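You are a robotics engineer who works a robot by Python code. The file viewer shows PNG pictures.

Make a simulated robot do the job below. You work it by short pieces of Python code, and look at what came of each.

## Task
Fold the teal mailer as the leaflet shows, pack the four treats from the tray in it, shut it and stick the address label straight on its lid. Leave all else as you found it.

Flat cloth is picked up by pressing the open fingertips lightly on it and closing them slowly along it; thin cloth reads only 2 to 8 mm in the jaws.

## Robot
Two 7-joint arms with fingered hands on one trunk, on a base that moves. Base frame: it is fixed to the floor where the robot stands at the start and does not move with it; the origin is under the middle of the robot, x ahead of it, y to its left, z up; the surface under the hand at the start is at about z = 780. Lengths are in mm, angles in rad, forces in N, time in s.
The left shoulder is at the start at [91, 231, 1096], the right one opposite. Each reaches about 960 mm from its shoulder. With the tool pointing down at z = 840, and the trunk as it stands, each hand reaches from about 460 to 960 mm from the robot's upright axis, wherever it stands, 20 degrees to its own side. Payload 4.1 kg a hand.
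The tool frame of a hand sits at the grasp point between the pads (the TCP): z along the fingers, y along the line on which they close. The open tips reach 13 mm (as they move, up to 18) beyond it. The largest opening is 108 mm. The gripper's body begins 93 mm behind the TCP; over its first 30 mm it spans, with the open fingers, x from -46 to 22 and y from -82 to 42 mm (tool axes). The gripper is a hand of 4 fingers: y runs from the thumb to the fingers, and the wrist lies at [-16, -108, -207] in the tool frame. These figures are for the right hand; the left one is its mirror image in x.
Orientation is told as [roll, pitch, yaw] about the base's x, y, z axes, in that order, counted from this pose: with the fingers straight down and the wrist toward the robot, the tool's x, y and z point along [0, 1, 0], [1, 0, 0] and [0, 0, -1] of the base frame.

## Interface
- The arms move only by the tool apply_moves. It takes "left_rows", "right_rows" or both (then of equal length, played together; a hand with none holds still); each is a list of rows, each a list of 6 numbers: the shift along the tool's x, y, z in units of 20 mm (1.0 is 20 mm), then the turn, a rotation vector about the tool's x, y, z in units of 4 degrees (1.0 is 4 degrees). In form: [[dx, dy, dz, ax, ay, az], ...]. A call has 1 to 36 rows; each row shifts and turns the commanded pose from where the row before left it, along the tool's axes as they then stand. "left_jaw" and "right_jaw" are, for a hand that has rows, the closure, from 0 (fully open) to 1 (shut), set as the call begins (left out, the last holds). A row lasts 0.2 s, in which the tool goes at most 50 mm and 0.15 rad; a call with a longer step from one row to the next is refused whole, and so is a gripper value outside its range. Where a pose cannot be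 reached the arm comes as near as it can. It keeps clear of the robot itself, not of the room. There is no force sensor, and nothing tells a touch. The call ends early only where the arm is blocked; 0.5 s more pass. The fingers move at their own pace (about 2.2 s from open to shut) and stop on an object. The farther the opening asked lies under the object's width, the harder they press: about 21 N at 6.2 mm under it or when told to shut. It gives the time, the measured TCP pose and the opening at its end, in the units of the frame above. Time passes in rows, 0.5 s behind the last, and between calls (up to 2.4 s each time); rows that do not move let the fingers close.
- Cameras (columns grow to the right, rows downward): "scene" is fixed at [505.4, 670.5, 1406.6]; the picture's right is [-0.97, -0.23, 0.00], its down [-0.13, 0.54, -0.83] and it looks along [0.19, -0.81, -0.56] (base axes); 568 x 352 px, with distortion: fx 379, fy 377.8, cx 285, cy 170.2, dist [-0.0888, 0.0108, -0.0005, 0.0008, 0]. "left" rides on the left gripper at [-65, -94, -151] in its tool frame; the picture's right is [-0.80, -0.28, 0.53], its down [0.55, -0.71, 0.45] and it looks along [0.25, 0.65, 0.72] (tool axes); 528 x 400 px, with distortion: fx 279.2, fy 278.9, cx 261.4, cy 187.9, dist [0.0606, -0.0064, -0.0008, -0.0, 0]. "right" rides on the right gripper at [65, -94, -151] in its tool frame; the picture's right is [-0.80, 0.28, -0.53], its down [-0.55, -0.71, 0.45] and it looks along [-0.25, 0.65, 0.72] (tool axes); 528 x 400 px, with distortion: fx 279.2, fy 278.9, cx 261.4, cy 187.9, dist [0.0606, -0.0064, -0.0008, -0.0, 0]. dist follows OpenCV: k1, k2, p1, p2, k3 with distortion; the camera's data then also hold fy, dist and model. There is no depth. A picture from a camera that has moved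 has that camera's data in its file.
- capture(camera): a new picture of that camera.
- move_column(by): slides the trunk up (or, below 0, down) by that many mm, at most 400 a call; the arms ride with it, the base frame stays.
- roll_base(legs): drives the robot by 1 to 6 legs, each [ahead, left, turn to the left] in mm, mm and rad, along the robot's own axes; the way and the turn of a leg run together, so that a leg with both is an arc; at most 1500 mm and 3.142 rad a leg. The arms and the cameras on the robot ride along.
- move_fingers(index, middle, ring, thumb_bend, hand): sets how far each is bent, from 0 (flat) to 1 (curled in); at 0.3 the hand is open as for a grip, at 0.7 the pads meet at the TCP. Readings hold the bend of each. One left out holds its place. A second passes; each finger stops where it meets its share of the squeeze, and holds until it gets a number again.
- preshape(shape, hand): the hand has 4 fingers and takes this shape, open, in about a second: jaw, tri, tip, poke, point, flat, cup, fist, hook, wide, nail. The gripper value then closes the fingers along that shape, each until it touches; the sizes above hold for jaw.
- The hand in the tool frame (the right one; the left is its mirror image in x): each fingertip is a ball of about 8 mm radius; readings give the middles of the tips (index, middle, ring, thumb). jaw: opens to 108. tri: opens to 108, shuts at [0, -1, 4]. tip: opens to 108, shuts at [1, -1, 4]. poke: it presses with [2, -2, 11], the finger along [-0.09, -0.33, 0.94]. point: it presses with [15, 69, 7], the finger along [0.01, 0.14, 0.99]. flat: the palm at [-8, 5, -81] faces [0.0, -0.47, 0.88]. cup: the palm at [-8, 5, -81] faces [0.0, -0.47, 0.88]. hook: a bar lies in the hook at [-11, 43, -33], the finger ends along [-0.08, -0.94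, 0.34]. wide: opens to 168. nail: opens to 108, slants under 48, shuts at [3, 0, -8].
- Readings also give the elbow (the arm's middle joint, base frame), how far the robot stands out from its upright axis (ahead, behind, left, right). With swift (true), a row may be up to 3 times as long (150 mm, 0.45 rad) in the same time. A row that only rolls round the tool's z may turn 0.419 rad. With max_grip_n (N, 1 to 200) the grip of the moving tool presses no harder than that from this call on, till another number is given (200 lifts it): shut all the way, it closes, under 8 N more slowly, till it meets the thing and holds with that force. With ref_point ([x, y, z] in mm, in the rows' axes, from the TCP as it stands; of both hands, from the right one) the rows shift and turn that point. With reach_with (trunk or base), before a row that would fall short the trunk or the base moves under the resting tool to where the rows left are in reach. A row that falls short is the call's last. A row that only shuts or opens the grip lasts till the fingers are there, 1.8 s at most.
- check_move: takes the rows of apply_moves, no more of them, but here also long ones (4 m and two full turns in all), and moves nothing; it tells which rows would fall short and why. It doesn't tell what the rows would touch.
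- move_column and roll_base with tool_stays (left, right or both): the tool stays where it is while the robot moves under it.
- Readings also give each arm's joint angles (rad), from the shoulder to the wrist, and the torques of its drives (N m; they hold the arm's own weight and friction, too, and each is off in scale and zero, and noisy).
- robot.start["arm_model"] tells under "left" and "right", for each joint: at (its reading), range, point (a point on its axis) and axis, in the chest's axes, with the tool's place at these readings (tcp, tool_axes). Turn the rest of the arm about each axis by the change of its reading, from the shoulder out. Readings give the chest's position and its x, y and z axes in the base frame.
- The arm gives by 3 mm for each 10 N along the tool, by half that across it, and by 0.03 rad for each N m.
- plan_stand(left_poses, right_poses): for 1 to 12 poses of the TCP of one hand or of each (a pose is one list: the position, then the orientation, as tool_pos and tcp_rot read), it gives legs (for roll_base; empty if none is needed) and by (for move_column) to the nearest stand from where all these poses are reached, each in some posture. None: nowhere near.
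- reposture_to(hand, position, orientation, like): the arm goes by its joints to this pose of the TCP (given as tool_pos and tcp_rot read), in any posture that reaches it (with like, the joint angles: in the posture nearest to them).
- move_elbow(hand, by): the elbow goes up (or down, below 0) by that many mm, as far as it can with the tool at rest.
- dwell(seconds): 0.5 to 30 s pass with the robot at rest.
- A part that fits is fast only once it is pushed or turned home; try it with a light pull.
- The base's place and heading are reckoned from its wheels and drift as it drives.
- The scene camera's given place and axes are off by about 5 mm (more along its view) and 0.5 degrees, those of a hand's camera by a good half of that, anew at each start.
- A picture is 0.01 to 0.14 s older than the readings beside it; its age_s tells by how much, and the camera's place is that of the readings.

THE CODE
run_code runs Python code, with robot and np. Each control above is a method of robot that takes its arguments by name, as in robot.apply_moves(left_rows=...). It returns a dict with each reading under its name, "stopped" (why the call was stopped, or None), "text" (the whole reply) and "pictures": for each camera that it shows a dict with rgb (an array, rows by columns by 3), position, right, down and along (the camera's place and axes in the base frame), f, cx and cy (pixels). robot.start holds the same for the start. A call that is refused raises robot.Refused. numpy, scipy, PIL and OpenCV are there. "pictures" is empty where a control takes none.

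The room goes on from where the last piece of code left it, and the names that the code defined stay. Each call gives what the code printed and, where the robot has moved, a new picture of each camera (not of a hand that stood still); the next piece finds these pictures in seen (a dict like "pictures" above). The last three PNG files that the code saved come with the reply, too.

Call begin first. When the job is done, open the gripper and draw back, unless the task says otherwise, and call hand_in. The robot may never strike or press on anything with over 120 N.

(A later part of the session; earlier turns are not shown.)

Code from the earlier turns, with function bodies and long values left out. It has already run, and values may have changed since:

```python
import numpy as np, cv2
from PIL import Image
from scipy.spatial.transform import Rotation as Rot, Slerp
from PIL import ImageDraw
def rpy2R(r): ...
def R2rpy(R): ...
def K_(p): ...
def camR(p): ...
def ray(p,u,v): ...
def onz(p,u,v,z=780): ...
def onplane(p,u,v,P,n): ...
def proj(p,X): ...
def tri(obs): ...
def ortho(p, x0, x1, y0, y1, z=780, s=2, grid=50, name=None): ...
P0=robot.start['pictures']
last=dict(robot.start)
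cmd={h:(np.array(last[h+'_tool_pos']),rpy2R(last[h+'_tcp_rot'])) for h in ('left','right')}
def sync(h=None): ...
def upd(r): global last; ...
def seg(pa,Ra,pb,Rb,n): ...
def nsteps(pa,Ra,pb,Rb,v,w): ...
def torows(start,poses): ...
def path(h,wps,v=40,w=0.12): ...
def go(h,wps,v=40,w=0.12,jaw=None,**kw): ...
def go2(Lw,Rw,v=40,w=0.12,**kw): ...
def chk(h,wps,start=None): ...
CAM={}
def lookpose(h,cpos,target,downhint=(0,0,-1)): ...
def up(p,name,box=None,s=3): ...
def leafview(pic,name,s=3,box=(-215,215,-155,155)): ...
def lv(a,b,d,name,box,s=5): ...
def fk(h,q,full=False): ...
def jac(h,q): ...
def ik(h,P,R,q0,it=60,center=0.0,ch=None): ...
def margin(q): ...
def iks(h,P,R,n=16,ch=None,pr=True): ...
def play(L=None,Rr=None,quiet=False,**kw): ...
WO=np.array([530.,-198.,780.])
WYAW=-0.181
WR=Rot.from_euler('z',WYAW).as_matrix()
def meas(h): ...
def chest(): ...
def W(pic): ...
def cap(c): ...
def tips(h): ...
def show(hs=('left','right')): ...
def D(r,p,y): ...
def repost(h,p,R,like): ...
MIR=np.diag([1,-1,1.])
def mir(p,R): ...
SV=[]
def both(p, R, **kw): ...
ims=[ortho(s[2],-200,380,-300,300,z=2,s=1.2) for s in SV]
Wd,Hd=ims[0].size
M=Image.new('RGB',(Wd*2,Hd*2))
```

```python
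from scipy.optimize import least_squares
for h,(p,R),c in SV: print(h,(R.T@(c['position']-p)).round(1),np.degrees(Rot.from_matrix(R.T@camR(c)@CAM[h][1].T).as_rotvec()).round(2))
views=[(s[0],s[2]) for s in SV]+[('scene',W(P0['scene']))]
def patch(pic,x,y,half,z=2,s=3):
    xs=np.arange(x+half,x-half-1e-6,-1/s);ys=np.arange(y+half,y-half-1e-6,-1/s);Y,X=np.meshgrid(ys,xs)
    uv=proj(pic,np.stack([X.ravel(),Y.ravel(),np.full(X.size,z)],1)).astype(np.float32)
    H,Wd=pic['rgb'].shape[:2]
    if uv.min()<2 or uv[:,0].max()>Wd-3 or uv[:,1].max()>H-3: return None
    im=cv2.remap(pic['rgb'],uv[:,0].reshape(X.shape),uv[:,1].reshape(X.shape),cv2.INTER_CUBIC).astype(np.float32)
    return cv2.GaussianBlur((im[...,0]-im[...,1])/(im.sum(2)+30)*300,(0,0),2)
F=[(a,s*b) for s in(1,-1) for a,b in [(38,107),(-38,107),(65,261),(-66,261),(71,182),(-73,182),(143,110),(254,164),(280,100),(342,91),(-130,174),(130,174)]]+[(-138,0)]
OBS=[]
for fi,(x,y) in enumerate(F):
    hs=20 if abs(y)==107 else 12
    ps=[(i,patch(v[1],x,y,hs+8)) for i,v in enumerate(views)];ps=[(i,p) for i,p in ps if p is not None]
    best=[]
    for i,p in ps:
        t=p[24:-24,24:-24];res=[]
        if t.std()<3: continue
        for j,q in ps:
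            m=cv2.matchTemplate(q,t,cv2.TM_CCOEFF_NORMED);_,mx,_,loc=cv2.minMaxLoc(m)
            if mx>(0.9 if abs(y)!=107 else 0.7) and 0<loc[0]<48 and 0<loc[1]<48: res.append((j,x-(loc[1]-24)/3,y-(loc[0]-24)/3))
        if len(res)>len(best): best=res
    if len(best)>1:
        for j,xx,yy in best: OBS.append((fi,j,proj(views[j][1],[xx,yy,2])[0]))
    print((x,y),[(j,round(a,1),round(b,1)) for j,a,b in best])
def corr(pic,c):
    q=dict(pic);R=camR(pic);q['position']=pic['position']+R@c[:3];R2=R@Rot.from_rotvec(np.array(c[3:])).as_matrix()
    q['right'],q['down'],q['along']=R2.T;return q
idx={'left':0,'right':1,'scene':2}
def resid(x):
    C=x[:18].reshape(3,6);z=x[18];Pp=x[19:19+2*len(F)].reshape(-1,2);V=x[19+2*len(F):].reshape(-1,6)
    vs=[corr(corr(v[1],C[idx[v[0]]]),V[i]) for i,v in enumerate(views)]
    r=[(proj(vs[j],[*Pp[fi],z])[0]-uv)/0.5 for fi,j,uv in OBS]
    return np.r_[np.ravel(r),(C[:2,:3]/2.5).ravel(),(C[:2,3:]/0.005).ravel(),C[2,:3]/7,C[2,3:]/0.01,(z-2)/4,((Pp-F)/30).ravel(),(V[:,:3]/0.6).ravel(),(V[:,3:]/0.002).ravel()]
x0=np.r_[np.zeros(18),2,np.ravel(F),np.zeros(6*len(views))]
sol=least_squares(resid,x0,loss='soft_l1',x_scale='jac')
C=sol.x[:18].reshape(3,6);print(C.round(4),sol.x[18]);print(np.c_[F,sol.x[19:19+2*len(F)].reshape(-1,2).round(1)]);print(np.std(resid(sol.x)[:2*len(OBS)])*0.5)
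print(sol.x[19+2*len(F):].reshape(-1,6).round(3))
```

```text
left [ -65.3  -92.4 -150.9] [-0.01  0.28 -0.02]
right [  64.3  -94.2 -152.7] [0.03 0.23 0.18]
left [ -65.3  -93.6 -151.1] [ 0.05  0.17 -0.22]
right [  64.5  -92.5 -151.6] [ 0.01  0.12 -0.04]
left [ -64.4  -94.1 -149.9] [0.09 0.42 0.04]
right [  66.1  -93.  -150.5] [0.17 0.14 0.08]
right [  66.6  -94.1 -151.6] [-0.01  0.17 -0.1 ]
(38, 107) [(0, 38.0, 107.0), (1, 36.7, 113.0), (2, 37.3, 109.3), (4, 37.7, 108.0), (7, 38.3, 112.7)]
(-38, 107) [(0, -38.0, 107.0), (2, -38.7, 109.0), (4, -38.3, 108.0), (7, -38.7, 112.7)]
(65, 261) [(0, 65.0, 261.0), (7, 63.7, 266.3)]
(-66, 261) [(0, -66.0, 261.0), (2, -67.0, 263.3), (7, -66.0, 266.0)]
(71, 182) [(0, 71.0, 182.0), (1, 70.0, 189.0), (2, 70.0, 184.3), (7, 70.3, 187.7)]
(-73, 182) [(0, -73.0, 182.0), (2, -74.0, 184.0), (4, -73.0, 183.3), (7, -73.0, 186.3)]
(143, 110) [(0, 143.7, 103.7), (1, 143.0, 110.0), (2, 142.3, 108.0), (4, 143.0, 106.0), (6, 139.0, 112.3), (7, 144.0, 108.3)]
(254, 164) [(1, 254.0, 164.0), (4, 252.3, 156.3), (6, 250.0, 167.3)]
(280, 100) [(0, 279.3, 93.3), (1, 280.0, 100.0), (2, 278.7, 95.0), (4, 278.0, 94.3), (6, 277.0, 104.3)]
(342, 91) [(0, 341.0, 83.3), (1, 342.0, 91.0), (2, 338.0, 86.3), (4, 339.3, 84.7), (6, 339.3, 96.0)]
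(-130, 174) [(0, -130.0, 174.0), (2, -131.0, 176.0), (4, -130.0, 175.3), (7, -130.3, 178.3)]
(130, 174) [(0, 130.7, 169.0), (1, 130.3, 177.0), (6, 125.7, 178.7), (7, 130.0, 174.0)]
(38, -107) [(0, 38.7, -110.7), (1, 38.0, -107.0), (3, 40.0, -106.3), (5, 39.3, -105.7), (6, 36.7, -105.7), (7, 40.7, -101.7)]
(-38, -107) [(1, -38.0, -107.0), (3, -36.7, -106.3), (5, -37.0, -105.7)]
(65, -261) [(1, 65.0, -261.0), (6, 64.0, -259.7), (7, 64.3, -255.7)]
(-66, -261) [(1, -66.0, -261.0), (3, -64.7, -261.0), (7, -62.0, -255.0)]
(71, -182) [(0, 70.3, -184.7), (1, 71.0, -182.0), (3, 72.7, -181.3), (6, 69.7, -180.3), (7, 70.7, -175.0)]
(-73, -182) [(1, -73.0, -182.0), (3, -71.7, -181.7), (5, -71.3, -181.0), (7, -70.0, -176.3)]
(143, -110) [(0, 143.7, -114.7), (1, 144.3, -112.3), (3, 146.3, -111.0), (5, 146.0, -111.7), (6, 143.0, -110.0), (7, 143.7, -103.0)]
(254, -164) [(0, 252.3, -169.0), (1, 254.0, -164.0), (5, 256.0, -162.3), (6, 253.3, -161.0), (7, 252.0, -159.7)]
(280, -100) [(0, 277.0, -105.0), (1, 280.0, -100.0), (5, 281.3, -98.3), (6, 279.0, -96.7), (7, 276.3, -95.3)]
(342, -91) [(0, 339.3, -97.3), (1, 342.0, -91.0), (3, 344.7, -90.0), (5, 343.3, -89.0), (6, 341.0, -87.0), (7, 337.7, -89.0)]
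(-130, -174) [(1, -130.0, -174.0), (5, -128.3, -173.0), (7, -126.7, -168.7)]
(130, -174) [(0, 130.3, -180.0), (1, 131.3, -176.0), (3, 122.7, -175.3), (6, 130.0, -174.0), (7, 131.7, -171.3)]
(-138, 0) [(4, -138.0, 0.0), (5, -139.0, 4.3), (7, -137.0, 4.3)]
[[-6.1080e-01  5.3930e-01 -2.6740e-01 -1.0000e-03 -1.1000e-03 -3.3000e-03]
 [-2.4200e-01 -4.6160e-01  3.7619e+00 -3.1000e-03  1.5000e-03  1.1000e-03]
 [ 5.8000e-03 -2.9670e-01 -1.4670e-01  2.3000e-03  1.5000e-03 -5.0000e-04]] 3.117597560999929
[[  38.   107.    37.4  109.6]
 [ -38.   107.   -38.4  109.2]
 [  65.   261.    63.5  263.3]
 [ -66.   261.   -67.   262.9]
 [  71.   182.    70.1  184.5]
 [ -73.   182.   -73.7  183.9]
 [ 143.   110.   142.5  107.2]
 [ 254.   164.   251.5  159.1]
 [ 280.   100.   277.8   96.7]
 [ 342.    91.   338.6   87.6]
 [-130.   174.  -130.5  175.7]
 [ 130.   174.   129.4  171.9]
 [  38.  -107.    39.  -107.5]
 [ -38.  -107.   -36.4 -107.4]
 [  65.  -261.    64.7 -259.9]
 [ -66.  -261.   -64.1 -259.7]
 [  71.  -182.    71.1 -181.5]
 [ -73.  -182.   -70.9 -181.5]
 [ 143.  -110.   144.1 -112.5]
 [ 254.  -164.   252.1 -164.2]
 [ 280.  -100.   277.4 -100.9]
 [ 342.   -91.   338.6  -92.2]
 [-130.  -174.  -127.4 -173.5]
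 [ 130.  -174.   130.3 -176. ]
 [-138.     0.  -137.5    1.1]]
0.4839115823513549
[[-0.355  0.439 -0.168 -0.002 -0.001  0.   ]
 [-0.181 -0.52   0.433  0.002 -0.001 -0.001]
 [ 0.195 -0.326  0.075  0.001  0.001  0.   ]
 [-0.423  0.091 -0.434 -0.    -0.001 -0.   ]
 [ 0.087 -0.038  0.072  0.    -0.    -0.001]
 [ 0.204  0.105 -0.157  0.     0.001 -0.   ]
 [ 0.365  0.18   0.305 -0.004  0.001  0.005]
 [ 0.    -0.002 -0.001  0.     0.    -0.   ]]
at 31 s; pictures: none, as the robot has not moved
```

```python
CC={k:C[i].copy() for k,i in idx.items()}
def W(pic,c):
    q=dict(pic);q['position']=WR.T@(np.array(pic['position'])-WO)
    for k in ('right','down','along'): q[k]=WR.T@np.array(pic[k])
    return corr(q,CC[c])
def cap(c):
    r=upd(robot.capture(camera=c)); return W(r['pictures'][c],c)
for h in ('left','right'):
    sg=1 if h=='right' else -1
    Rm=np.mean([s[1][1].T@camR(s[2]) for s in SV if s[0]==h],0);U,_,Vt=np.linalg.svd(Rm);Rm=U@Vt
    CAM[h]=(np.array([65*sg,-94,-151.])+Rm@CC[h][:3],Rm@Rot.from_rotvec(CC[h][3:]).as_matrix())
print(CAM)
for p,R in [((0,-170,110),D(0,-45,90)),((-60,-170,110),D(0,-45,70)),((0,-200,10),D(0,0,90)),((0,-200,10),D(0,0,45)),((-150,-60,10),D(0,0,0)),((-150,-60,10),D(0,-20,30)),((150,-140,10),D(0,0,0)),((0,-60,10),D(0,0,60))]:
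    print(p,np.degrees(R2rpy(R)).round());iks('right',p,R,n=12)
```

```text
{'left': (array([ -64.2833774 ,  -94.3809236 , -151.27711379]), array([[-0.79830063,  0.54736831,  0.25120515],
       [-0.28057343, -0.70708395,  0.64908461],
       [ 0.53291148,  0.44768316,  0.71804257]])), 'right': (array([  64.50867885,  -91.29711976, -148.37772656]), array([[-0.79810789, -0.54721537, -0.25214903],
       [ 0.28049944, -0.70783283,  0.64829989],
       [-0.53323903,  0.4466856 ,  0.71842057]]))}
(0, -170, 110) [  0. -45.  90.]
right [ 0.94  1.16 -1.28  1.55 -0.05  0.98  1.2 ] m 0.97 elb [-278. -544.  247.] wr [  16. -393.  180.]
right [ 0.75  1.05 -0.92  1.48 -0.36  1.05  1.44] m 0.96 elb [-289. -532.  185.] wr [  16. -393.  180.]
right [ 0.53  0.64 -0.02  1.73  2.04 -1.4  -0.92] m 0.61 elb [-301. -451.   61.] wr [  16. -393.  180.]
right [ 0.56  0.64 -0.2   1.36 -1.03  1.42  1.83] m 0.59 elb [-291. -445.   64.] wr [  16. -393.  180.]
right [ 1.64  1.11 -2.07  1.44 -2.6  -1.12 -2.16] m 0.27 elb [-215. -480.  406.] wr [  16. -393.  180.]
(-60, -170, 110) [  0. -45.  70.]
right [ 0.39  1.19 -0.68  1.94 -0.47  0.52  1.55] m 0.57 elb [-393. -581.  170.] wr [-121. -385.  180.]
right [ 1.44  1.43 -1.8   1.93 -2.49 -0.59 -2.33] m 0.37 elb [-311. -563.  389.] wr [-121. -385.  180.]
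right [ 0.83  1.45 -1.33  2.16  0.54  0.4   0.63] m 0.35 elb [-363. -596.  295.] wr [-121. -385.  180.]
right [ 0.21  0.73  0.    2.22  1.75 -0.98 -0.6 ] m 0.29 elb [-412. -494.   33.] wr [-121. -385.  180.]
(0, -200, 10) [ 0.  0. 90.]
right [ 1.13  1.1  -1.34  1.5  -0.98  0.96  1.9 ] m 1.02 elb [-237. -515.  279.] wr [  16. -308.  217.]
right [ 0.88  1.02 -0.82  1.87  1.74 -1.18 -0.71] m 0.64 elb [-257. -517.  211.] wr [  16. -308.  217.]
right [ 1.8  -0.24  2.23  1.46 -1.23 -1.8  -2.46] m 0.16 elb [-160.  -51.  331.] wr [  16. -308.  217.]
(0, -200, 10) [ 0.  0. 45.]
right [ 0.72  1.06 -0.83  2.15  1.03 -1.05  0.36] m 0.37 elb [-298. -538.  183.] wr [ -65. -288.  217.]
right [ 1.17  1.25 -1.47  2.15  0.98 -0.66  0.63] m 0.36 elb [-271. -546.  311.] wr [ -65. -288.  217.]
right [ 0.49  0.56 -0.06  1.79 -2.19  1.57  2.8 ] m 0.2 elb [-308. -427.   36.] wr [ -65. -288.  217.]
right [ 1.88 -0.36  2.26  1.8  -0.94 -1.53 -1.97] m 0.04 elb [-190.   -5.  340.] wr [ -65. -288.  217.]
right [ 2.04  0.88 -2.53  1.81 -2.28 -0.06 -1.89] m 0.04 elb [-194. -380.  510.] wr [ -65. -288.  217.]
(-150, -60, 10) [0. 0. 0.]
right [ 1.76  0.65 -1.8   2.3  -2.27  1.38 -0.95] m 0.21 elb [-133. -313.  415.] wr [-258.  -76.  217.]
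right [ 0.14 -0.26 -0.64  2.32 -0.56 -1.97  0.3 ] m 0.03 elb [-447. -122.  -56.] wr [-258.  -76.  217.]
(-150, -60, 10) [  0. -20.  30.]
right [-0.09 -0.18 -0.02  2.49 -2.8   1.54  2.66] m 0.03 elb [-522. -174.  -76.] wr [-291. -160.  167.]
(150, -140, 10) [0. 0. 0.]
right [ 1.55  0.8  -1.67  1.37 -1.98  0.85 -2.  ] m 0.88 elb [-148. -390.  358.] wr [  42. -156.  217.]
right [ 0.88  0.55 -0.79  1.65  0.5  -1.45  0.97] m 0.56 elb [-199. -377.  120.] wr [  42. -156.  217.]
(0, -60, 10) [ 0.  0. 60.]
right [ 0.92  0.8  -0.98  2.05  1.05 -1.09  0.29] m 0.46 elb [-217. -452.  169.] wr [ -40. -162.  217.]
right [ 1.32  0.95 -1.54  2.06  1.05 -0.67  0.55] m 0.45 elb [-187. -460.  304.] wr [ -40. -162.  217.]
right [ 0.67  0.44 -0.32  1.69 -2.17  1.51  2.79] m 0.22 elb [-247. -364.   52.] wr [ -40. -162.  217.]
right [ 2.08  0.57 -2.44  1.71 -2.29 -0.14 -1.82] m 0.12 elb [-161. -265.  510.] wr [ -40. -162.  217.]
right [ 2.13  0.52 -2.5   2.    2.44  0.25 -0.23] m 0.06 elb [-167. -243.  524.] wr [ -40. -162.  217.]
at 31 s; pictures: none, as the robot has not moved
```

```python
def play(L=None,Rr=None,**kw):
    n=max(len(L or []),len(Rr or []))
    tr={}
    if L: tr['left']=list(L)+[L[-1]]*(n-len(L))
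    if Rr: tr['right']=list(Rr)+[Rr[-1]]*(n-len(Rr))
    for i in range(0,n,36):
        a=dict(kw) if i==0 else {k:v for k,v in kw.items() if 'jaw' not in k}
        for h in tr: a[h+'_rows']=torows(cmd[h],tr[h][i:i+36])
        r=upd(robot.apply_moves(**a))
        for h in tr: cmd[h]=tr[h][i:i+36][-1]
        extra=[l for l in r['text'].split('\n') if not any(l.startswith(k) for k in ('clock','left_','right_','trunk travel','robot x','stands out','chest ','left joints allow','right joints allow'))]
        if extra: print('TEXT',extra)
        bad=r['stopped'] or any(np.linalg.norm(meas(h)[0]-cmd[h][0])>25 for h in tr) or any('short' in l for l in extra)
        if bad:
            print('STOPPED',r['stopped']); show(tuple(tr))
            for h in tr: sync(h)
            raise RuntimeError('move ended early')
    return r
go('right',[((0,-260,260),D(0,0,20))])
repost('right',(0,-260,250),D(0,-45,90),[0.94,1.16,-1.28,1.55,-0.05,0.98,1.2])
go2([((-40,20,170),D(0,0,0))],[((0,-150,170),D(0,-55,90))]);show()
def shape(h,s): return upd(robot.preshape(shape=s,hand=h))
def fing(h,**k): return upd(robot.move_fingers(hand=h,**k))
def jaw(h,v,n=1,**kw): return play(*([[cmd[h]]*n,None] if h=='left' else [None,[cmd[h]]*n]),**{h+'_jaw':v},**kw)
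up(cap('right'),'a.png',s=2)
```

```text
repost q [ 1.06  1.35 -1.17  1.48 -0.04  1.21  1.42] 4.539265787738103e-16
right pos [  -0.5 -259.2  249.5] rpy [  0.2 -45.1  89.8] err [-0.5  0.8 -0.5] [ 0.1  0.1 -0. ] w 107.8 elb [-312. -576.  313.] q [ 1.06  1.36 -1.16  1.49 -0.04  1.2   1.44]
t 37.4 stopped None
left pos [-38.2  19.4 166.7] rpy [ 0.2  0.1 -0.1] err [ 1.8 -0.6 -3.3] [ 0.2  0.1 -0.1] w 107.8 elb [-156.  367.  430.] q [ 1.74  0.82 -1.34  1.96 -1.94  1.47 -1.6 ]
right pos [   0.4 -151.   170.4] rpy [  0.3 -54.8  89.8] err [ 0.4 -1.   0.4] [-0.2  0.2  0. ] w 107.8 elb [-281. -547.  225.] q [ 0.89  1.14 -1.11  1.61  0.02  0.96  1.25]
t 39.6 stopped None
at 40 s; pictures: scene, right, left, a.png
```

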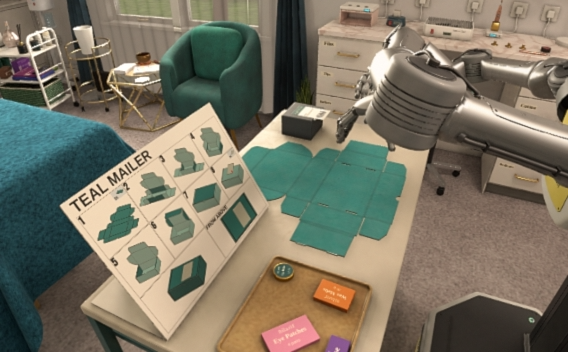

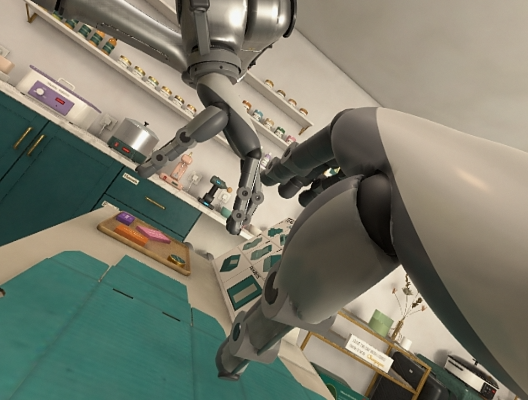

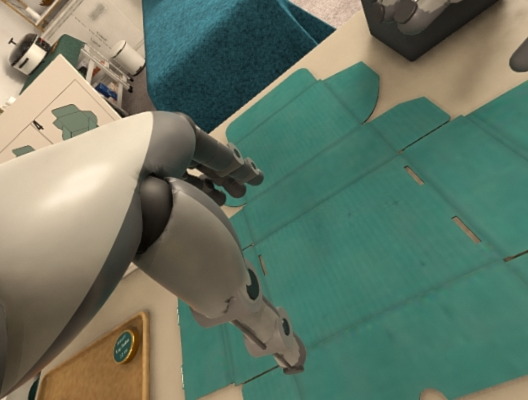

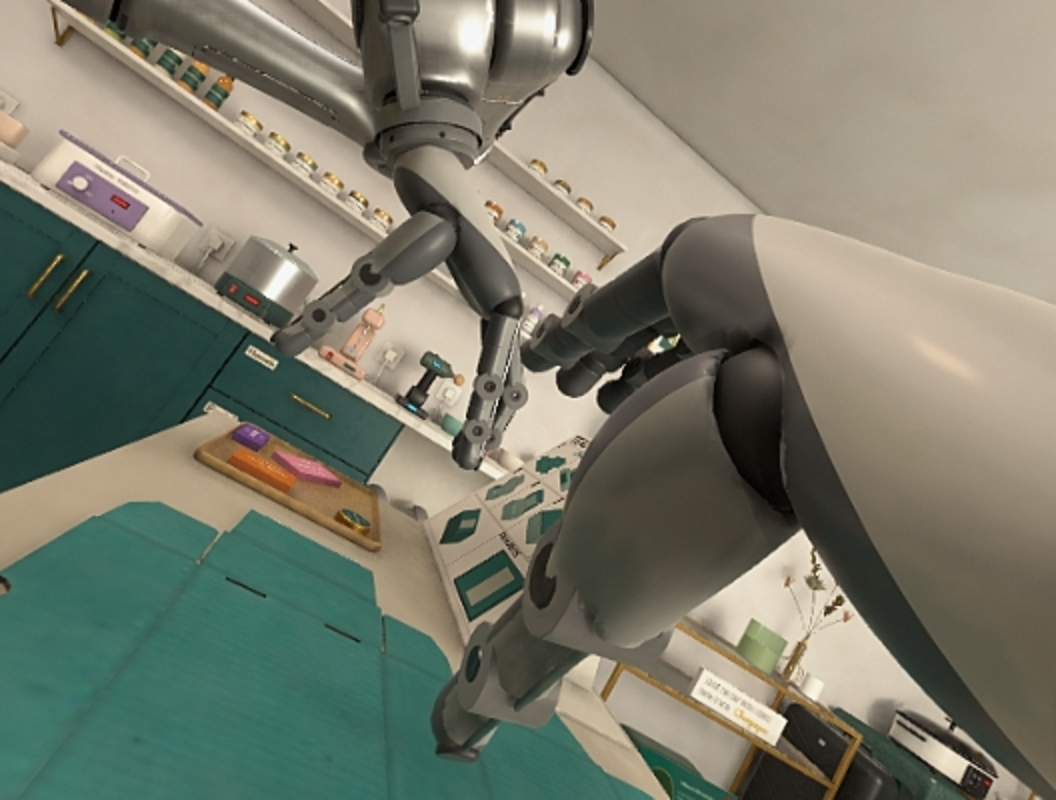

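```python
go2([((-100,-70,165),D(0,0,-10))],[((30,-140,170),D(0,-55,95))]);show()
def planeview(pic,O,A,B,a0,a1,b0,b1,s=4,grid=20):
    a=np.arange(a0,a1,1/s);b=np.arange(b0,b1,1/s) if b1>b0 else np.arange(b0,b1,-1/s)
    AA,BB=np.meshgrid(a,b)
    X=np.array(O)+AA.reshape(-1,1)*np.array(A)+BB.reshape(-1,1)*np.array(B)
    uv=proj(pic,X).astype(np.float32)
    im=Image.fromarray(cv2.remap(pic['rgb'],uv[:,0].reshape(AA.shape),uv[:,1].reshape(AA.shape),cv2.INTER_CUBIC))
    d=ImageDraw.Draw(im)
    if grid:
        for bb in np.arange(np.ceil(min(b0,b1)/grid)*grid,max(b0,b1),grid):
            v=abs(bb-b0)*s;d.text((1,v-5),str(int(bb)),fill=(255,0,0))
            for aa in np.arange(np.ceil(a0/grid)*grid,a1,grid):
                u=(aa-a0)*s;d.line([u-2,v,u+2,v],fill=(255,0,0));d.line([u,v-2,u,v+2],fill=(255,0,0))
        for aa in np.arange(np.ceil(a0/grid)*grid,a1,grid): d.text(((aa-a0)*s-6,1),str(int(aa)),fill=(255,0,0))
    return im
def tile(ims,cols,name):
    w=max(i.width for i in ims);h=max(i.height for i in ims);M=Image.new('RGB',(w*cols,h*((len(ims)+cols-1)//cols)))
    for k,i in enumerate(ims): M.paste(i,((k%cols)*w,(k//cols)*h))
    M.save(name)
def handview(lbl):
    p,R=meas('left');pic=cap('right')
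    pic['rgb']=(255*(pic['rgb']/255.)**0.6).astype(np.uint8)
    im=planeview(pic,p+R@[-6,0,0],R[:,1],R[:,2],-90,90,-110,25,s=3)
    d=ImageDraw.Draw(im);d.text((30,20),lbl,fill=(0,0,255))
    for t in last['left_fingertips']: d.ellipse([(t[1]+90)*3-2,(t[2]+110)*3-2,(t[1]+90)*3+2,(t[2]+110)*3+2],fill=(0,255,0))
    print(lbl,last['left_bend'],last['left_fingertips'],last['left_grip_width'])
    return im
ims=[handview('jaw')]
jaw('left',1.0);robot.dwell(seconds=1);ims.append(handview('jaw shut'))
shape('left','nail');ims.append(handview('nail'))
jaw('left',0.6);robot.dwell(seconds=0.5);ims.append(handview('nail .6'))
jaw('left',0.8);ims.append(handview('nail .8'))
jaw('left',1.0);ims.append(handview('nail 1'))
shape('left','poke');ims.append(handview('poke'))
shape('left','point');ims.append(handview('point'))
shape('left','hook');ims.append(handview('hook'))
tile(ims,3,'a.png')
```

```text
left pos [-97.8 -71.4 161.4] rpy [ 0.3 -0.1 -9.9] err [ 2.2 -1.4 -3.6] [ 0.3 -0.1  0.1] w 107.8 elb [-135.  281.  434.] q [ 1.79  0.61 -1.32  1.98 -1.95  1.49 -1.52]
right pos [  31.2 -138.8  169.9] rpy [  0.6 -55.1  94.7] err [ 1.2  1.2 -0.1] [0.1 0.3 0.2] w 107.8 elb [-241. -512.  229.] q [ 0.99  1.03 -1.17  1.4   0.    1.12  1.28]
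t 40.8 stopped None
jaw [0.3, 0.3, 0.3, 0.3] [[-9.4, 61.4, 4.1], [9.8, 62.1, 3.3], [28.7, 62.0, -0.4], [7.2, -61.0, 1.9]] 107.8
jaw shut [0.7, 0.72, 0.71, 0.72] [[-5.0, 6.0, 4.8], [8.5, 1.1, 2.6], [27.6, 5.1, -0.3], [-1.5, -4.3, 2.3]] 0.0
nail [0.31, 0.92, 0.93, 0.31] [[-2.0, 57.9, 4.0], [9.7, -5.8, -48.8], [28.0, -9.9, -57.6], [7.0, -54.9, 4.3]] 103.3
nail .6 [0.64, 0.93, 0.96, 0.3] [[-0.5, 25.9, -7.5], [9.6, -3.5, -52.2], [27.2, -7.4, -60.7], [0.9, -29.4, -7.8]] 39.0
nail .8 [0.71, 0.93, 0.95, 0.31] [[-1.6, 17.8, -8.3], [8.9, -3.9, -51.8], [26.4, -8.1, -60.0], [-1.3, -17.5, -9.5]] 19.2
nail 1 [0.74, 0.94, 0.96, 0.3] [[-3.9, 5.0, -7.9], [9.2, -4.1, -53.1], [27.6, -6.5, -62.1], [-2.1, -4.8, -9.6]] 0.0
poke [0.7, 0.92, 0.92, 1.0] [[-1.9, 4.3, 3.4], [9.3, -4.0, -49.9], [26.7, -8.2, -53.3], [-6.9, -1.2, -43.5]] 0.0
point [0.27, 0.95, 0.96, 0.95] [[-14.5, 69.7, 0.2], [9.7, -7.5, -53.4], [27.2, -11.3, -61.4], [-11.0, 36.9, -28.7]] 0.0
hook [0.4, 0.48, 0.54, 0.32] [[-8.8, 52.6, -12.0], [11.3, 43.8, -9.3], [31.0, 36.2, -16.4], [-13.3, 47.2, -23.7]] 40.2
at 58 s; pictures: scene, right, left, a.png
```

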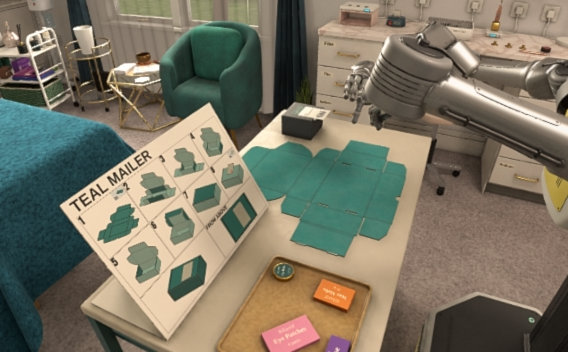

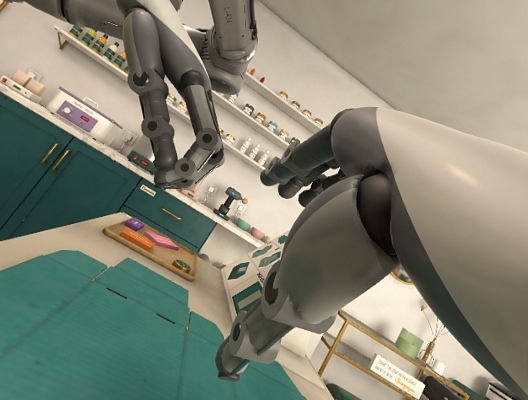

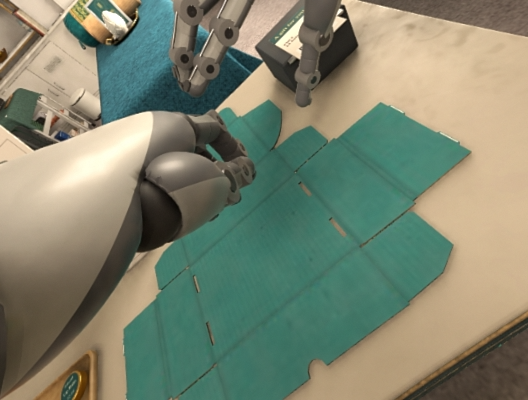

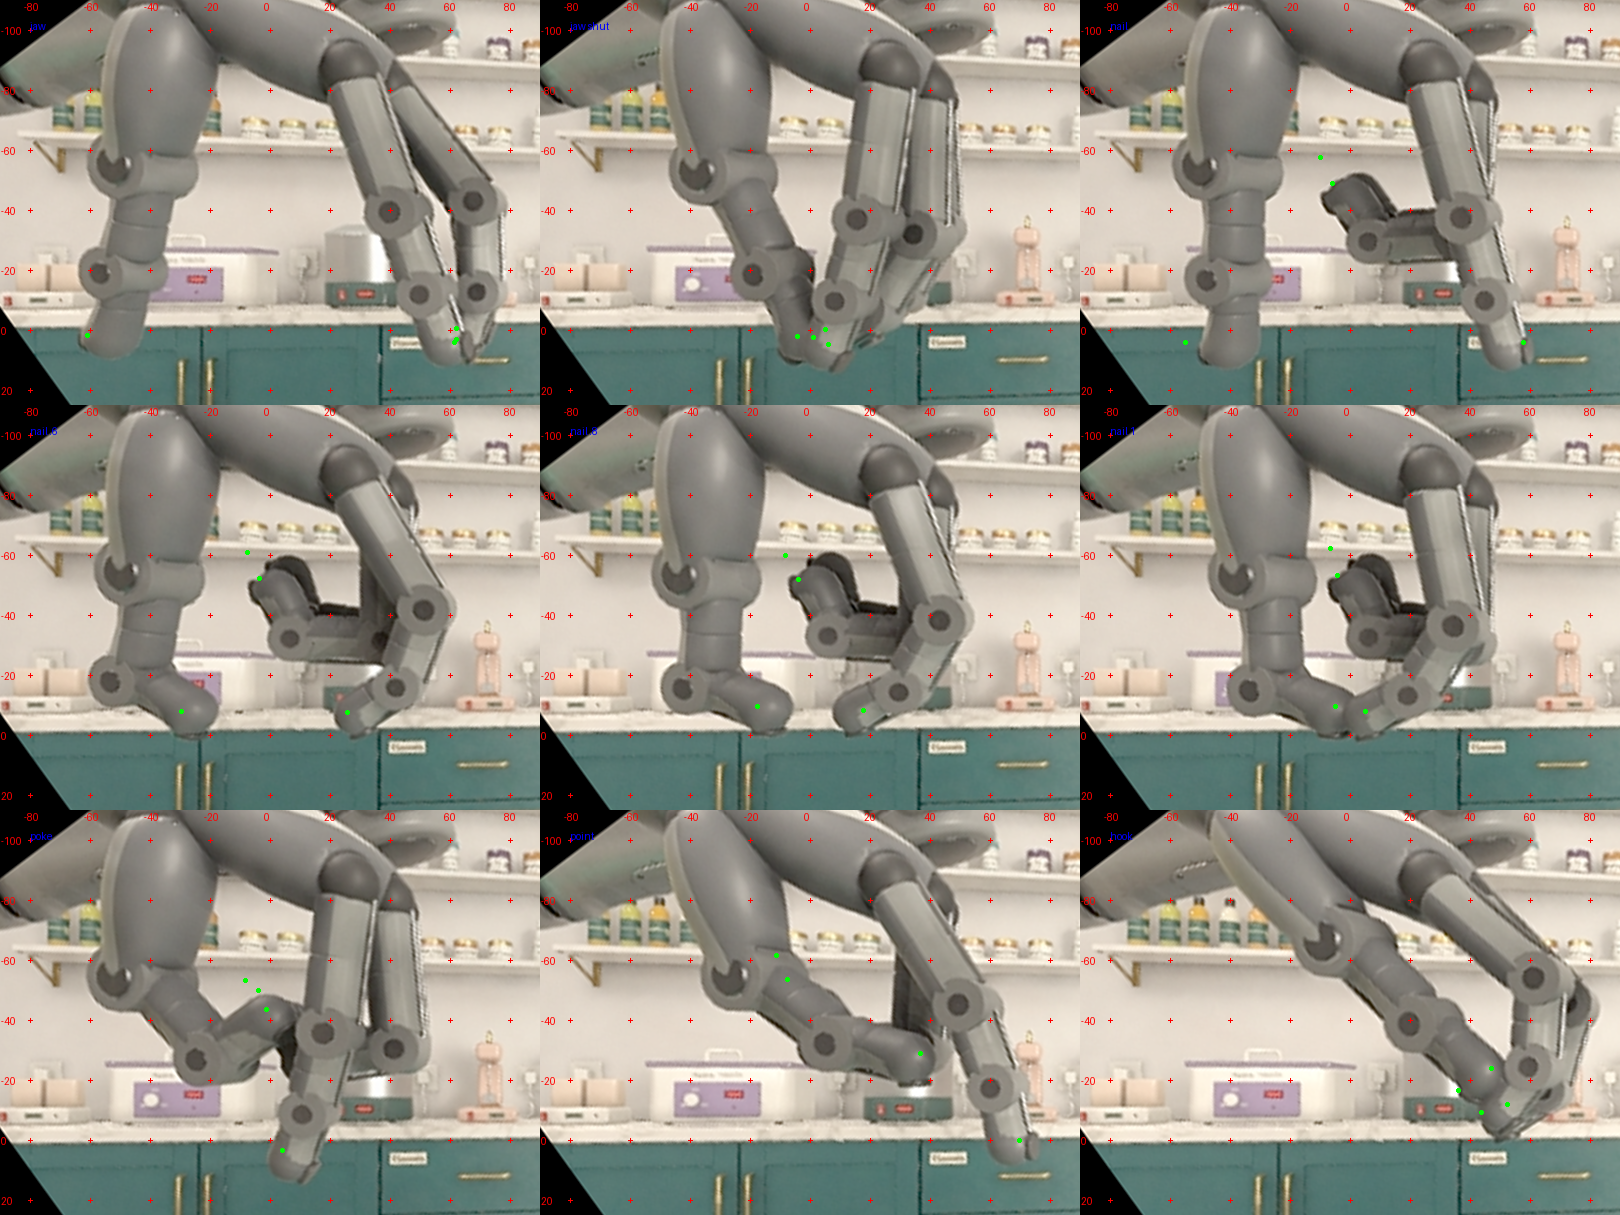

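```python
shape('left','jaw');robot.dwell(seconds=1);ims=[handview('jaw')]
shape('left','nail');jaw('left',0.6);upd(robot.dwell(seconds=0.5))
ims.append(handview('nail'))
pic=cap('right');p,R=meas('left');pic['rgb']=(255*(pic['rgb']/255.)**0.6).astype(np.uint8)
planeview(pic,p,R[:,1],R[:,2],-65,65,-40,15,s=9,grid=10).save('b.png')
fing('left',index=0.0);ims.append(handview('index0'))
fing('left',index=0.5);ims.append(handview('index.5'))
fing('left',index=0.0,middle=0.0,ring=0.0);upd(robot.dwell(seconds=0.5));ims.append(handview('all0'))
fing('left',thumb_bend=0.0);ims.append(handview('thumb0'))
tile(ims,3,'a.png')
```

```text
jaw [0.31, 0.32, 0.32, 0.28] [[-8.7, 62.4, 3.8], [9.1, 58.9, 3.3], [27.3, 59.9, 0.5], [7.0, -58.9, 2.9]] 101.8
nail [0.6, 0.93, 0.95, 0.28] [[-0.3, 28.8, -8.1], [9.3, -4.3, -51.3], [27.3, -8.3, -59.8], [0.8, -29.8, -9.5]] 43.4
index0 [0.38, 0.93, 0.95, 0.36] [[-9.0, 53.9, -2.5], [9.3, -4.3, -51.3], [27.3, -8.3, -59.8], [0.8, -29.8, -9.5]] 70.1
index.5 [0.47, 0.93, 0.95, 0.46] [[-8.3, 38.5, 4.4], [9.3, -4.3, -51.3], [27.3, -8.3, -59.8], [0.8, -29.8, -9.5]] 55.7
all0 [0.13, 0.74, 0.77, 0.42] [[-10.6, 87.4, -11.0], [11.1, 16.3, -19.3], [28.8, 8.5, -27.5], [0.8, -29.8, -9.5]] 104.6
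thumb0 [0.01, 0.35, 0.45, 0.01] [[-12.6, 100.9, -23.0], [11.5, 59.0, -6.7], [30.8, 45.8, -12.7], [7.7, -69.9, -4.2]] 158.0
at 68 s; pictures: scene, left, b.png, a.png
```

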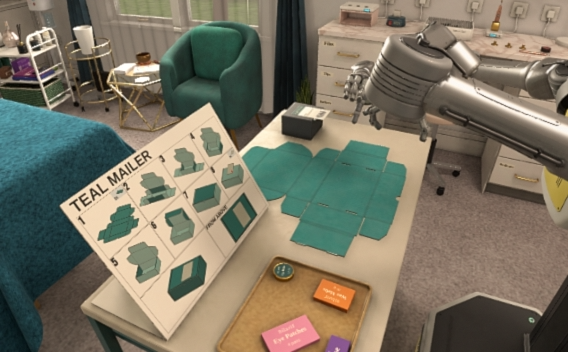

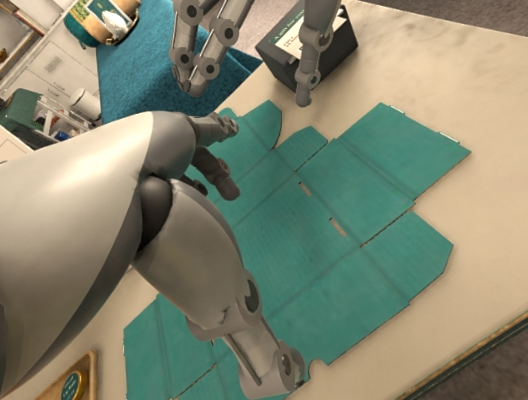

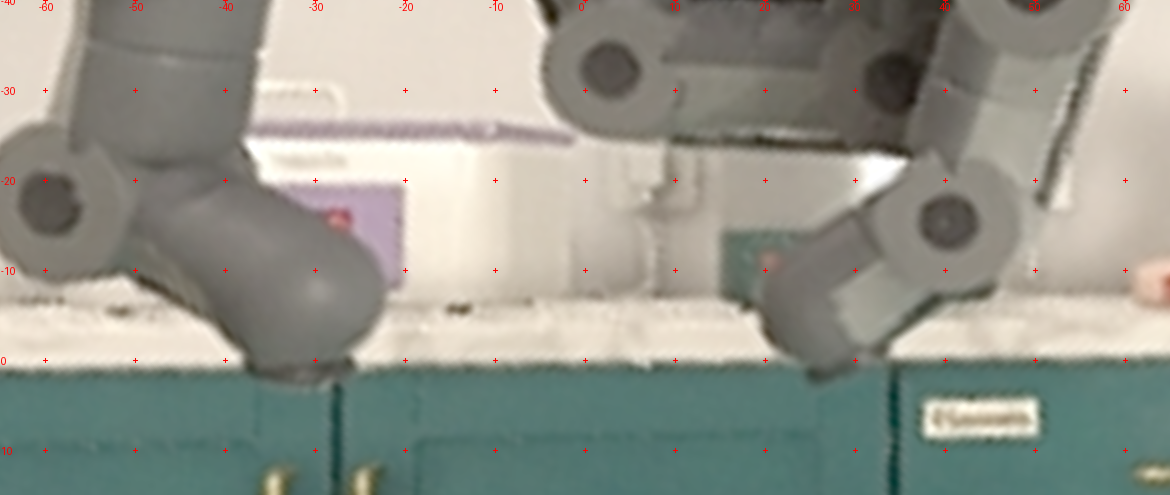

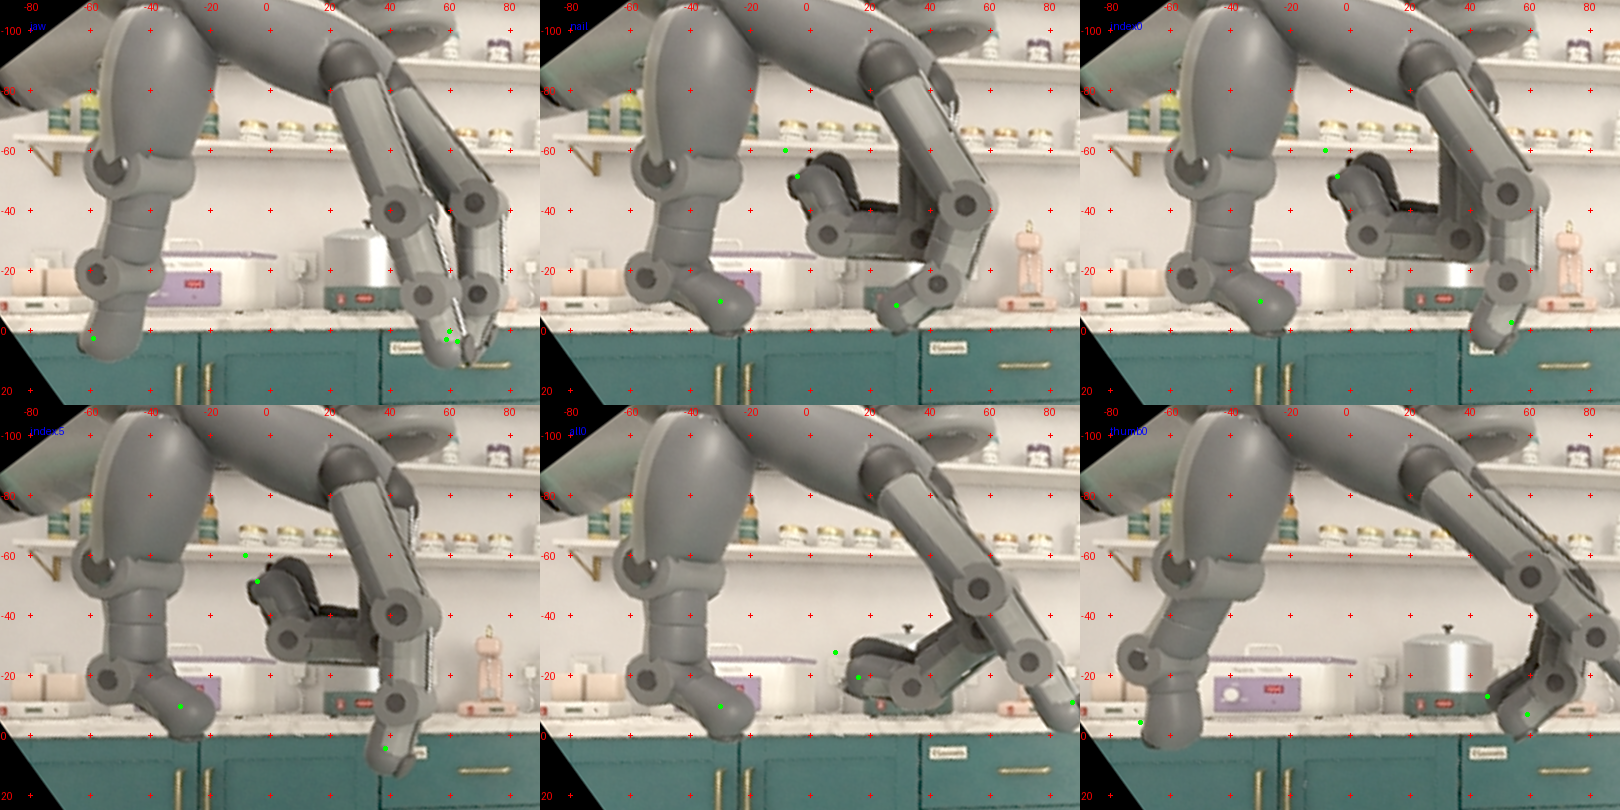

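```python
shape('left','jaw');upd(robot.dwell(seconds=1));print(last['left_fingertips'])
c0,cR0=chest();print(c0)
for dz in (0,100,200):
    ch=(c0+[0,0,dz],cR0);print('dz',dz)
    for p,R in [((-125,-50,10),D(0,-15,0)),((-125,-50,10),D(0,-15,20)),((0,-50,60),D(0,0,0)),((130,-140,10),D(0,10,0)),((20,-90,10),D(0,0,90)),((0,-240,10),D(0,-15,90))]:
        print(p,np.degrees(R2rpy(R)).round());iks('right',p,R,n=8,ch=ch)
```

```text
[[-9.2, 60.6, 3.0], [9.6, 61.6, 3.8], [28.1, 63.0, -0.5], [6.9, -60.8, 2.4]]
[-584.39644442   -4.16722355  296.2       ]
dz 0
(-125, -50, 10) [  0. -15.   0.]
right [ 0.09 -0.12 -0.79  2.32 -0.63 -1.7   0.47] m 0.2 elb [-463. -175.  -78.] wr [-283.  -66.  182.]
right [ 1.95  0.39 -2.02  2.32 -2.43  1.49 -0.56] m 0.19 elb [-137. -201.  450.] wr [-283.  -66.  182.]
right [-0.13 -0.4  -0.3   2.51  2.71  1.51  2.96] m 0.0 elb [-529.  -84.  -54.] wr [-283.  -66.  181.]
(-125, -50, 10) [ -0. -15.  20.]
right [ 1.38  0.82 -1.52  2.44 -2.72  1.45 -1.43] m 0.08 elb [-156. -412.  301.] wr [-268. -119.  182.]
right [ 0.2   0.17 -0.78  2.45 -0.19 -1.67  0.48] m 0.06 elb [-418. -280.  -73.] wr [-268. -119.  182.]
(0, -50, 60) [0. 0. 0.]
right [ 1.73  0.78 -1.66  1.88 -2.08  1.17 -1.5 ] m 0.63 elb [-147. -361.  416.] wr [-108.  -66.  267.]
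right [ 0.84  0.42 -0.82  2.12  0.39 -1.94  1.19] m 0.07 elb [-205. -333.   80.] wr [-108.  -66.  267.]
(130, -140, 10) [ 0. 10.  0.]
right [ 1.52  0.8  -1.61  1.3  -1.77  0.97 -2.21] m 0.79 elb [-147. -392.  343.] wr [  59. -156.  232.]
right [ 1.    0.63 -0.9   1.65  0.77 -1.5   1.03] m 0.5 elb [-179. -391.  161.] wr [  59. -156.  233.]
right [ 0.81 -0.05 -0.04  1.47 -0.05 -1.78  0.27] m 0.23 elb [-222. -182.   48.] wr [  59. -156.  233.]
(20, -90, 10) [ 0.  0. 90.]
right [ 1.29  0.9  -1.46  1.43 -1.    0.87  2.07] m 0.93 elb [-177. -446.  281.] wr [  36. -198.  217.]
right [ 2.04  0.52 -2.53  1.49 -2.61 -0.63 -1.91] m 0.04 elb [-152. -254.  488.] wr [  36. -198.  217.]
right [ 1.9  -0.4   2.28  1.41 -1.15 -1.71 -2.24] m 0.0 elb [-199.    7.  331.] wr [  36. -198.  217.]
(0, -240, 10) [  0. -15.  90.]
right [ 0.91  1.15 -1.15  1.42 -0.73  1.04  1.59] m 0.97 elb [-280. -544.  233.] wr [  16. -398.  182.]
right [ 1.84  0.96 -2.44  1.47 -2.74 -0.89 -2.13] m 0.12 elb [-189. -426.  446.] wr [  16. -398.  182.]
right [ 1.73 -0.01  2.31  1.36 -1.22 -1.96 -2.55] m 0.04 elb [-126. -136.  328.] wr [  16. -398.  182.]
dz 100
(-125, -50, 10) [  0. -15.   0.]
right [-0.01  0.09 -0.86  2.16 -0.61 -1.43  0.75] m 0.35 elb [-505. -251.   13.] wr [-283.  -66.  182.]
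right [ 1.78  0.21 -2.18  2.17 -2.58  1.52 -0.43] m 0.28 elb [-122. -160.  460.] wr [-283.  -66.  182.]
right [-0.35 -0.39 -0.27  2.32  2.83  1.13  2.96] m 0.01 elb [-597.  -87.   53.] wr [-283.  -66.  182.]
(-125, -50, 10) [ -0. -15.  20.]
right [ 0.07  0.32 -0.88  2.27 -0.26 -1.31  0.63] m 0.24 elb [-471. -339.   28.] wr [-268. -119.  182.]
(0, -50, 60) [0. 0. 0.]
right [ 1.58  0.68 -1.72  1.82 -2.28  1.14 -1.4 ] m 0.58 elb [-130. -346.  447.] wr [-108.  -66.  267.]
right [ 0.69  0.43 -0.94  2.02  0.23 -1.72  1.19] m 0.28 elb [-247. -347.  137.] wr [-108.  -66.  267.]
(130, -140, 10) [ 0. 10.  0.]
right [ 1.4   0.7  -1.67  1.19 -1.86  0.83 -2.17] m 0.83 elb [-139. -373.  387.] wr [  59. -156.  232.]
right [ 0.83  0.49 -0.83  1.5   0.56 -1.4   0.91] m 0.6 elb [-210. -361.  186.] wr [  59. -156.  233.]
right [ 0.69  0.19 -0.4   1.43  0.22 -1.54  0.56] m 0.46 elb [-241. -270.  124.] wr [  59. -156.  233.]
(20, -90, 10) [ 0.  0. 90.]
right [ 1.08  0.78 -1.35  1.3  -1.14  0.86  1.99] m 1.02 elb [-186. -432.  297.] wr [  36. -198.  217.]
right [ 1.84  0.46 -2.5   1.37 -2.59 -0.57 -2.02] m 0.07 elb [-123. -253.  506.] wr [  36. -198.  217.]
(0, -240, 10) [  0. -15.  90.]
right [ 0.76  1.01 -1.09  1.26 -0.81  1.04  1.47] m 0.97 elb [-282. -522.  264.] wr [  16. -398.  182.]
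right [ 1.62  0.86 -2.39  1.32 -2.7  -0.88 -2.26] m 0.16 elb [-162. -416.  466.] wr [  16. -398.  182.]
right [ 1.49 -0.07  2.17  1.24 -0.99 -1.95 -2.53] m 0.06 elb [-133. -144.  336.] wr [  16. -398.  182.]
dz 200
(-125, -50, 10) [  0. -15.   0.]
right [-0.03  0.22 -0.93  1.92 -0.65 -1.21  1.04] m 0.59 elb [-512. -301.  117.] wr [-283.  -66.  182.]
right [ 1.56  0.11 -2.28  1.96 -2.72  1.51 -0.43] m 0.15 elb [-125. -155.  464.] wr [-283.  -66.  182.]
(-125, -50, 10) [ -0. -15.  20.]
right [ 0.    0.37 -0.92  2.01 -0.37 -1.    0.77] m 0.5 elb [-500. -356.  130.] wr [-268. -119.  182.]
(0, -50, 60) [0. 0. 0.]
right [ 0.77  0.55 -1.28  1.87  0.23 -1.43  1.48] m 0.58 elb [-234. -381.  267.] wr [-108.  -66.  267.]
right [ 0.48  0.31 -0.9   1.82  0.01 -1.51  1.06] m 0.5 elb [-314. -319.  177.] wr [-108.  -66.  267.]
right [ 1.42  0.57 -1.79  1.69 -2.45  1.08 -1.32] m 0.41 elb [-126. -326.  476.] wr [-108.  -66.  267.]
(130, -140, 10) [ 0. 10.  0.]
right [ 1.27  0.57 -1.72  0.99 -1.89  0.7  -2.19] m 0.81 elb [-139. -342.  423.] wr [  59. -156.  232.]
right [ 0.7   0.34 -0.76  1.27  0.39 -1.23  0.79] m 0.74 elb [-240. -317.  234.] wr [  59. -156.  233.]
right [ 0.62 -0.07 -0.1   1.16 -0.09 -1.29  0.3 ] m 0.33 elb [-275. -188.  198.] wr [  59. -156.  233.]
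(20, -90, 10) [ 0.  0. 90.]
right [ 0.86  0.62 -1.15  1.08 -1.31  0.92  1.84] m 1.02 elb [-212. -399.  309.] wr [  36. -198.  217.]
right [ 1.62  0.37 -2.48  1.17 -2.59 -0.56 -2.08] m 0.09 elb [-113. -246.  513.] wr [  36. -198.  217.]
(0, -240, 10) [  0. -15.  90.]
right [ 0.61  0.78 -0.88  0.99 -1.01  1.15  1.34] m 0.86 elb [-292. -473.  282.] wr [  16. -398.  182.]
right [ 1.39  0.73 -2.35  1.07 -2.66 -0.92 -2.34] m 0.2 elb [-150. -396.  473.] wr [  16. -398.  182.]
right [ 1.22 -0.1   1.92  1.04 -0.68 -1.9  -2.42] m 0.1 elb [-160. -165.  343.] wr [  16. -398.  182.]
at 70 s; pictures: scene, left
```

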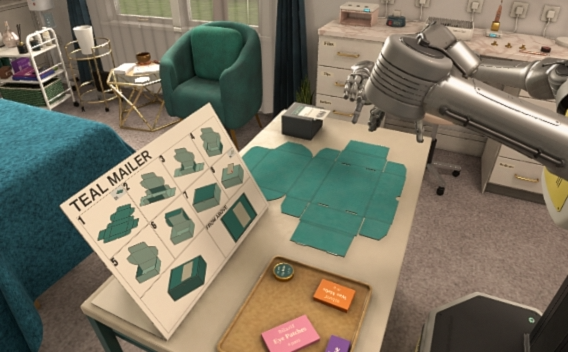

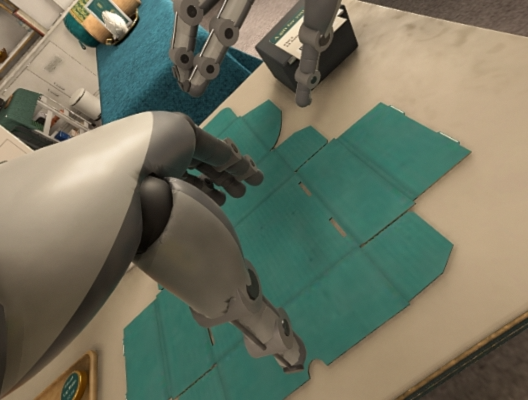

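```python
go2([((-60,240,170),D(0,0,-20))],[((0,-270,170),D(0,-40,80))])
upd(robot.move_column(by=190));sync();show()
for p,R in [((0,-230,260),D(0,-10,45))]:
    iks('right',p,R)
```

```text
left pos [-60.3 239.5 357.5] rpy [  0.1   0.1 -20.1] err [0. 0. 0.] [0. 0. 0.] w 104.1 elb [-345.  569.  603.] q [ 1.49  1.54 -1.31  2.12 -1.7   0.97 -2.46]
right pos [  -1.9 -269.1  360.8] rpy [  0.3 -40.4  80. ] err [0. 0. 0.] [0. 0. 0.] w 107.8 elb [-344. -593.  491.] q [ 0.92  1.42 -1.18  1.63 -0.06  0.96  1.35]
t 75.9 stopped None
right [ 1.23  1.44 -1.5   2.23  0.97 -0.45  0.64] m 0.28 elb [-321. -577.  539.] wr [ -89. -342.  445.]
right [ 0.73  1.28 -0.81  2.23  1.12 -0.79  0.37] m 0.28 elb [-336. -581.  431.] wr [ -89. -342.  445.]
right [ 0.47  0.65  0.05  1.85 -2.02  1.5   2.79] m 0.21 elb [-319. -461.  236.] wr [ -89. -342.  445.]
right [ 1.95 -0.22  2.24  1.89 -0.94 -1.72 -2.08] m 0.19 elb [-170.  -43.  568.] wr [ -89. -342.  445.]
right [ 2.12  1.13 -2.5   1.9  -2.35 -0.11 -1.95] m 0.06 elb [-255. -455.  712.] wr [ -89. -342.  445.]
right [ 1.16  1.4  -1.33  1.86 -1.42  0.48  2.96] m 0.04 elb [-313. -574.  525.] wr [ -89. -342.  445.]
at 76 s; pictures: scene, right, left
```

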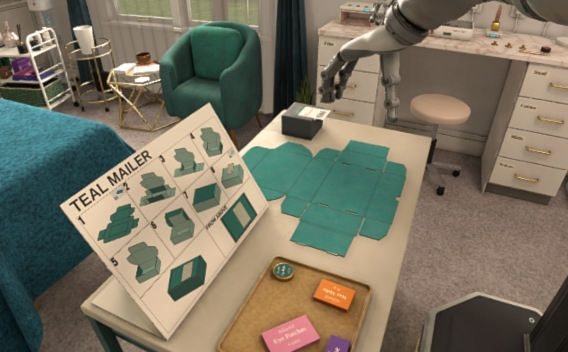

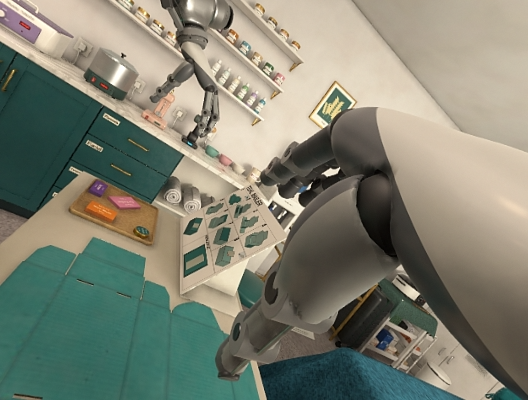

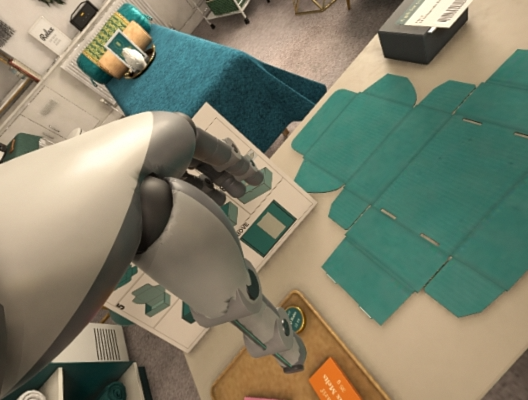

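```python
qB=[0.73,1.28,-0.81,2.23,1.12,-0.79,0.37]
repost('right',(0,-230,260),D(0,-10,45),qB)
repost('left',(-20,230,280),D(0,-10,-45),qB)
```

```text
repost q [ 0.72  1.28 -0.79  2.23  1.12 -0.8   0.37] 1.1583301495918735e-15
right pos [   0.3 -229.   259.9] rpy [  0.1 -10.1  45. ] err [ 0.3  1.  -0.1] [ 0.1 -0.1 -0. ] w 107.9 elb [-340. -583.  427.] q [ 0.71  1.28 -0.78  2.24  1.12 -0.81  0.37]
t 79.0 stopped None
repost q [ 0.69  1.35 -0.74  2.3   1.15 -0.81  0.39] 2.5054743891876623e-15
left pos [-20.1 230.2 280.7] rpy [  0.  -10.1 -45.3] err [-0.1  0.2  0.7] [-0.1 -0.1 -0.3] w 104.1 elb [-356.  584.  449.] q [ 0.69  1.37 -0.73  2.31  1.17 -0.8   0.38]
t 83.3 stopped None
at 83 s; pictures: scene, right, left
```

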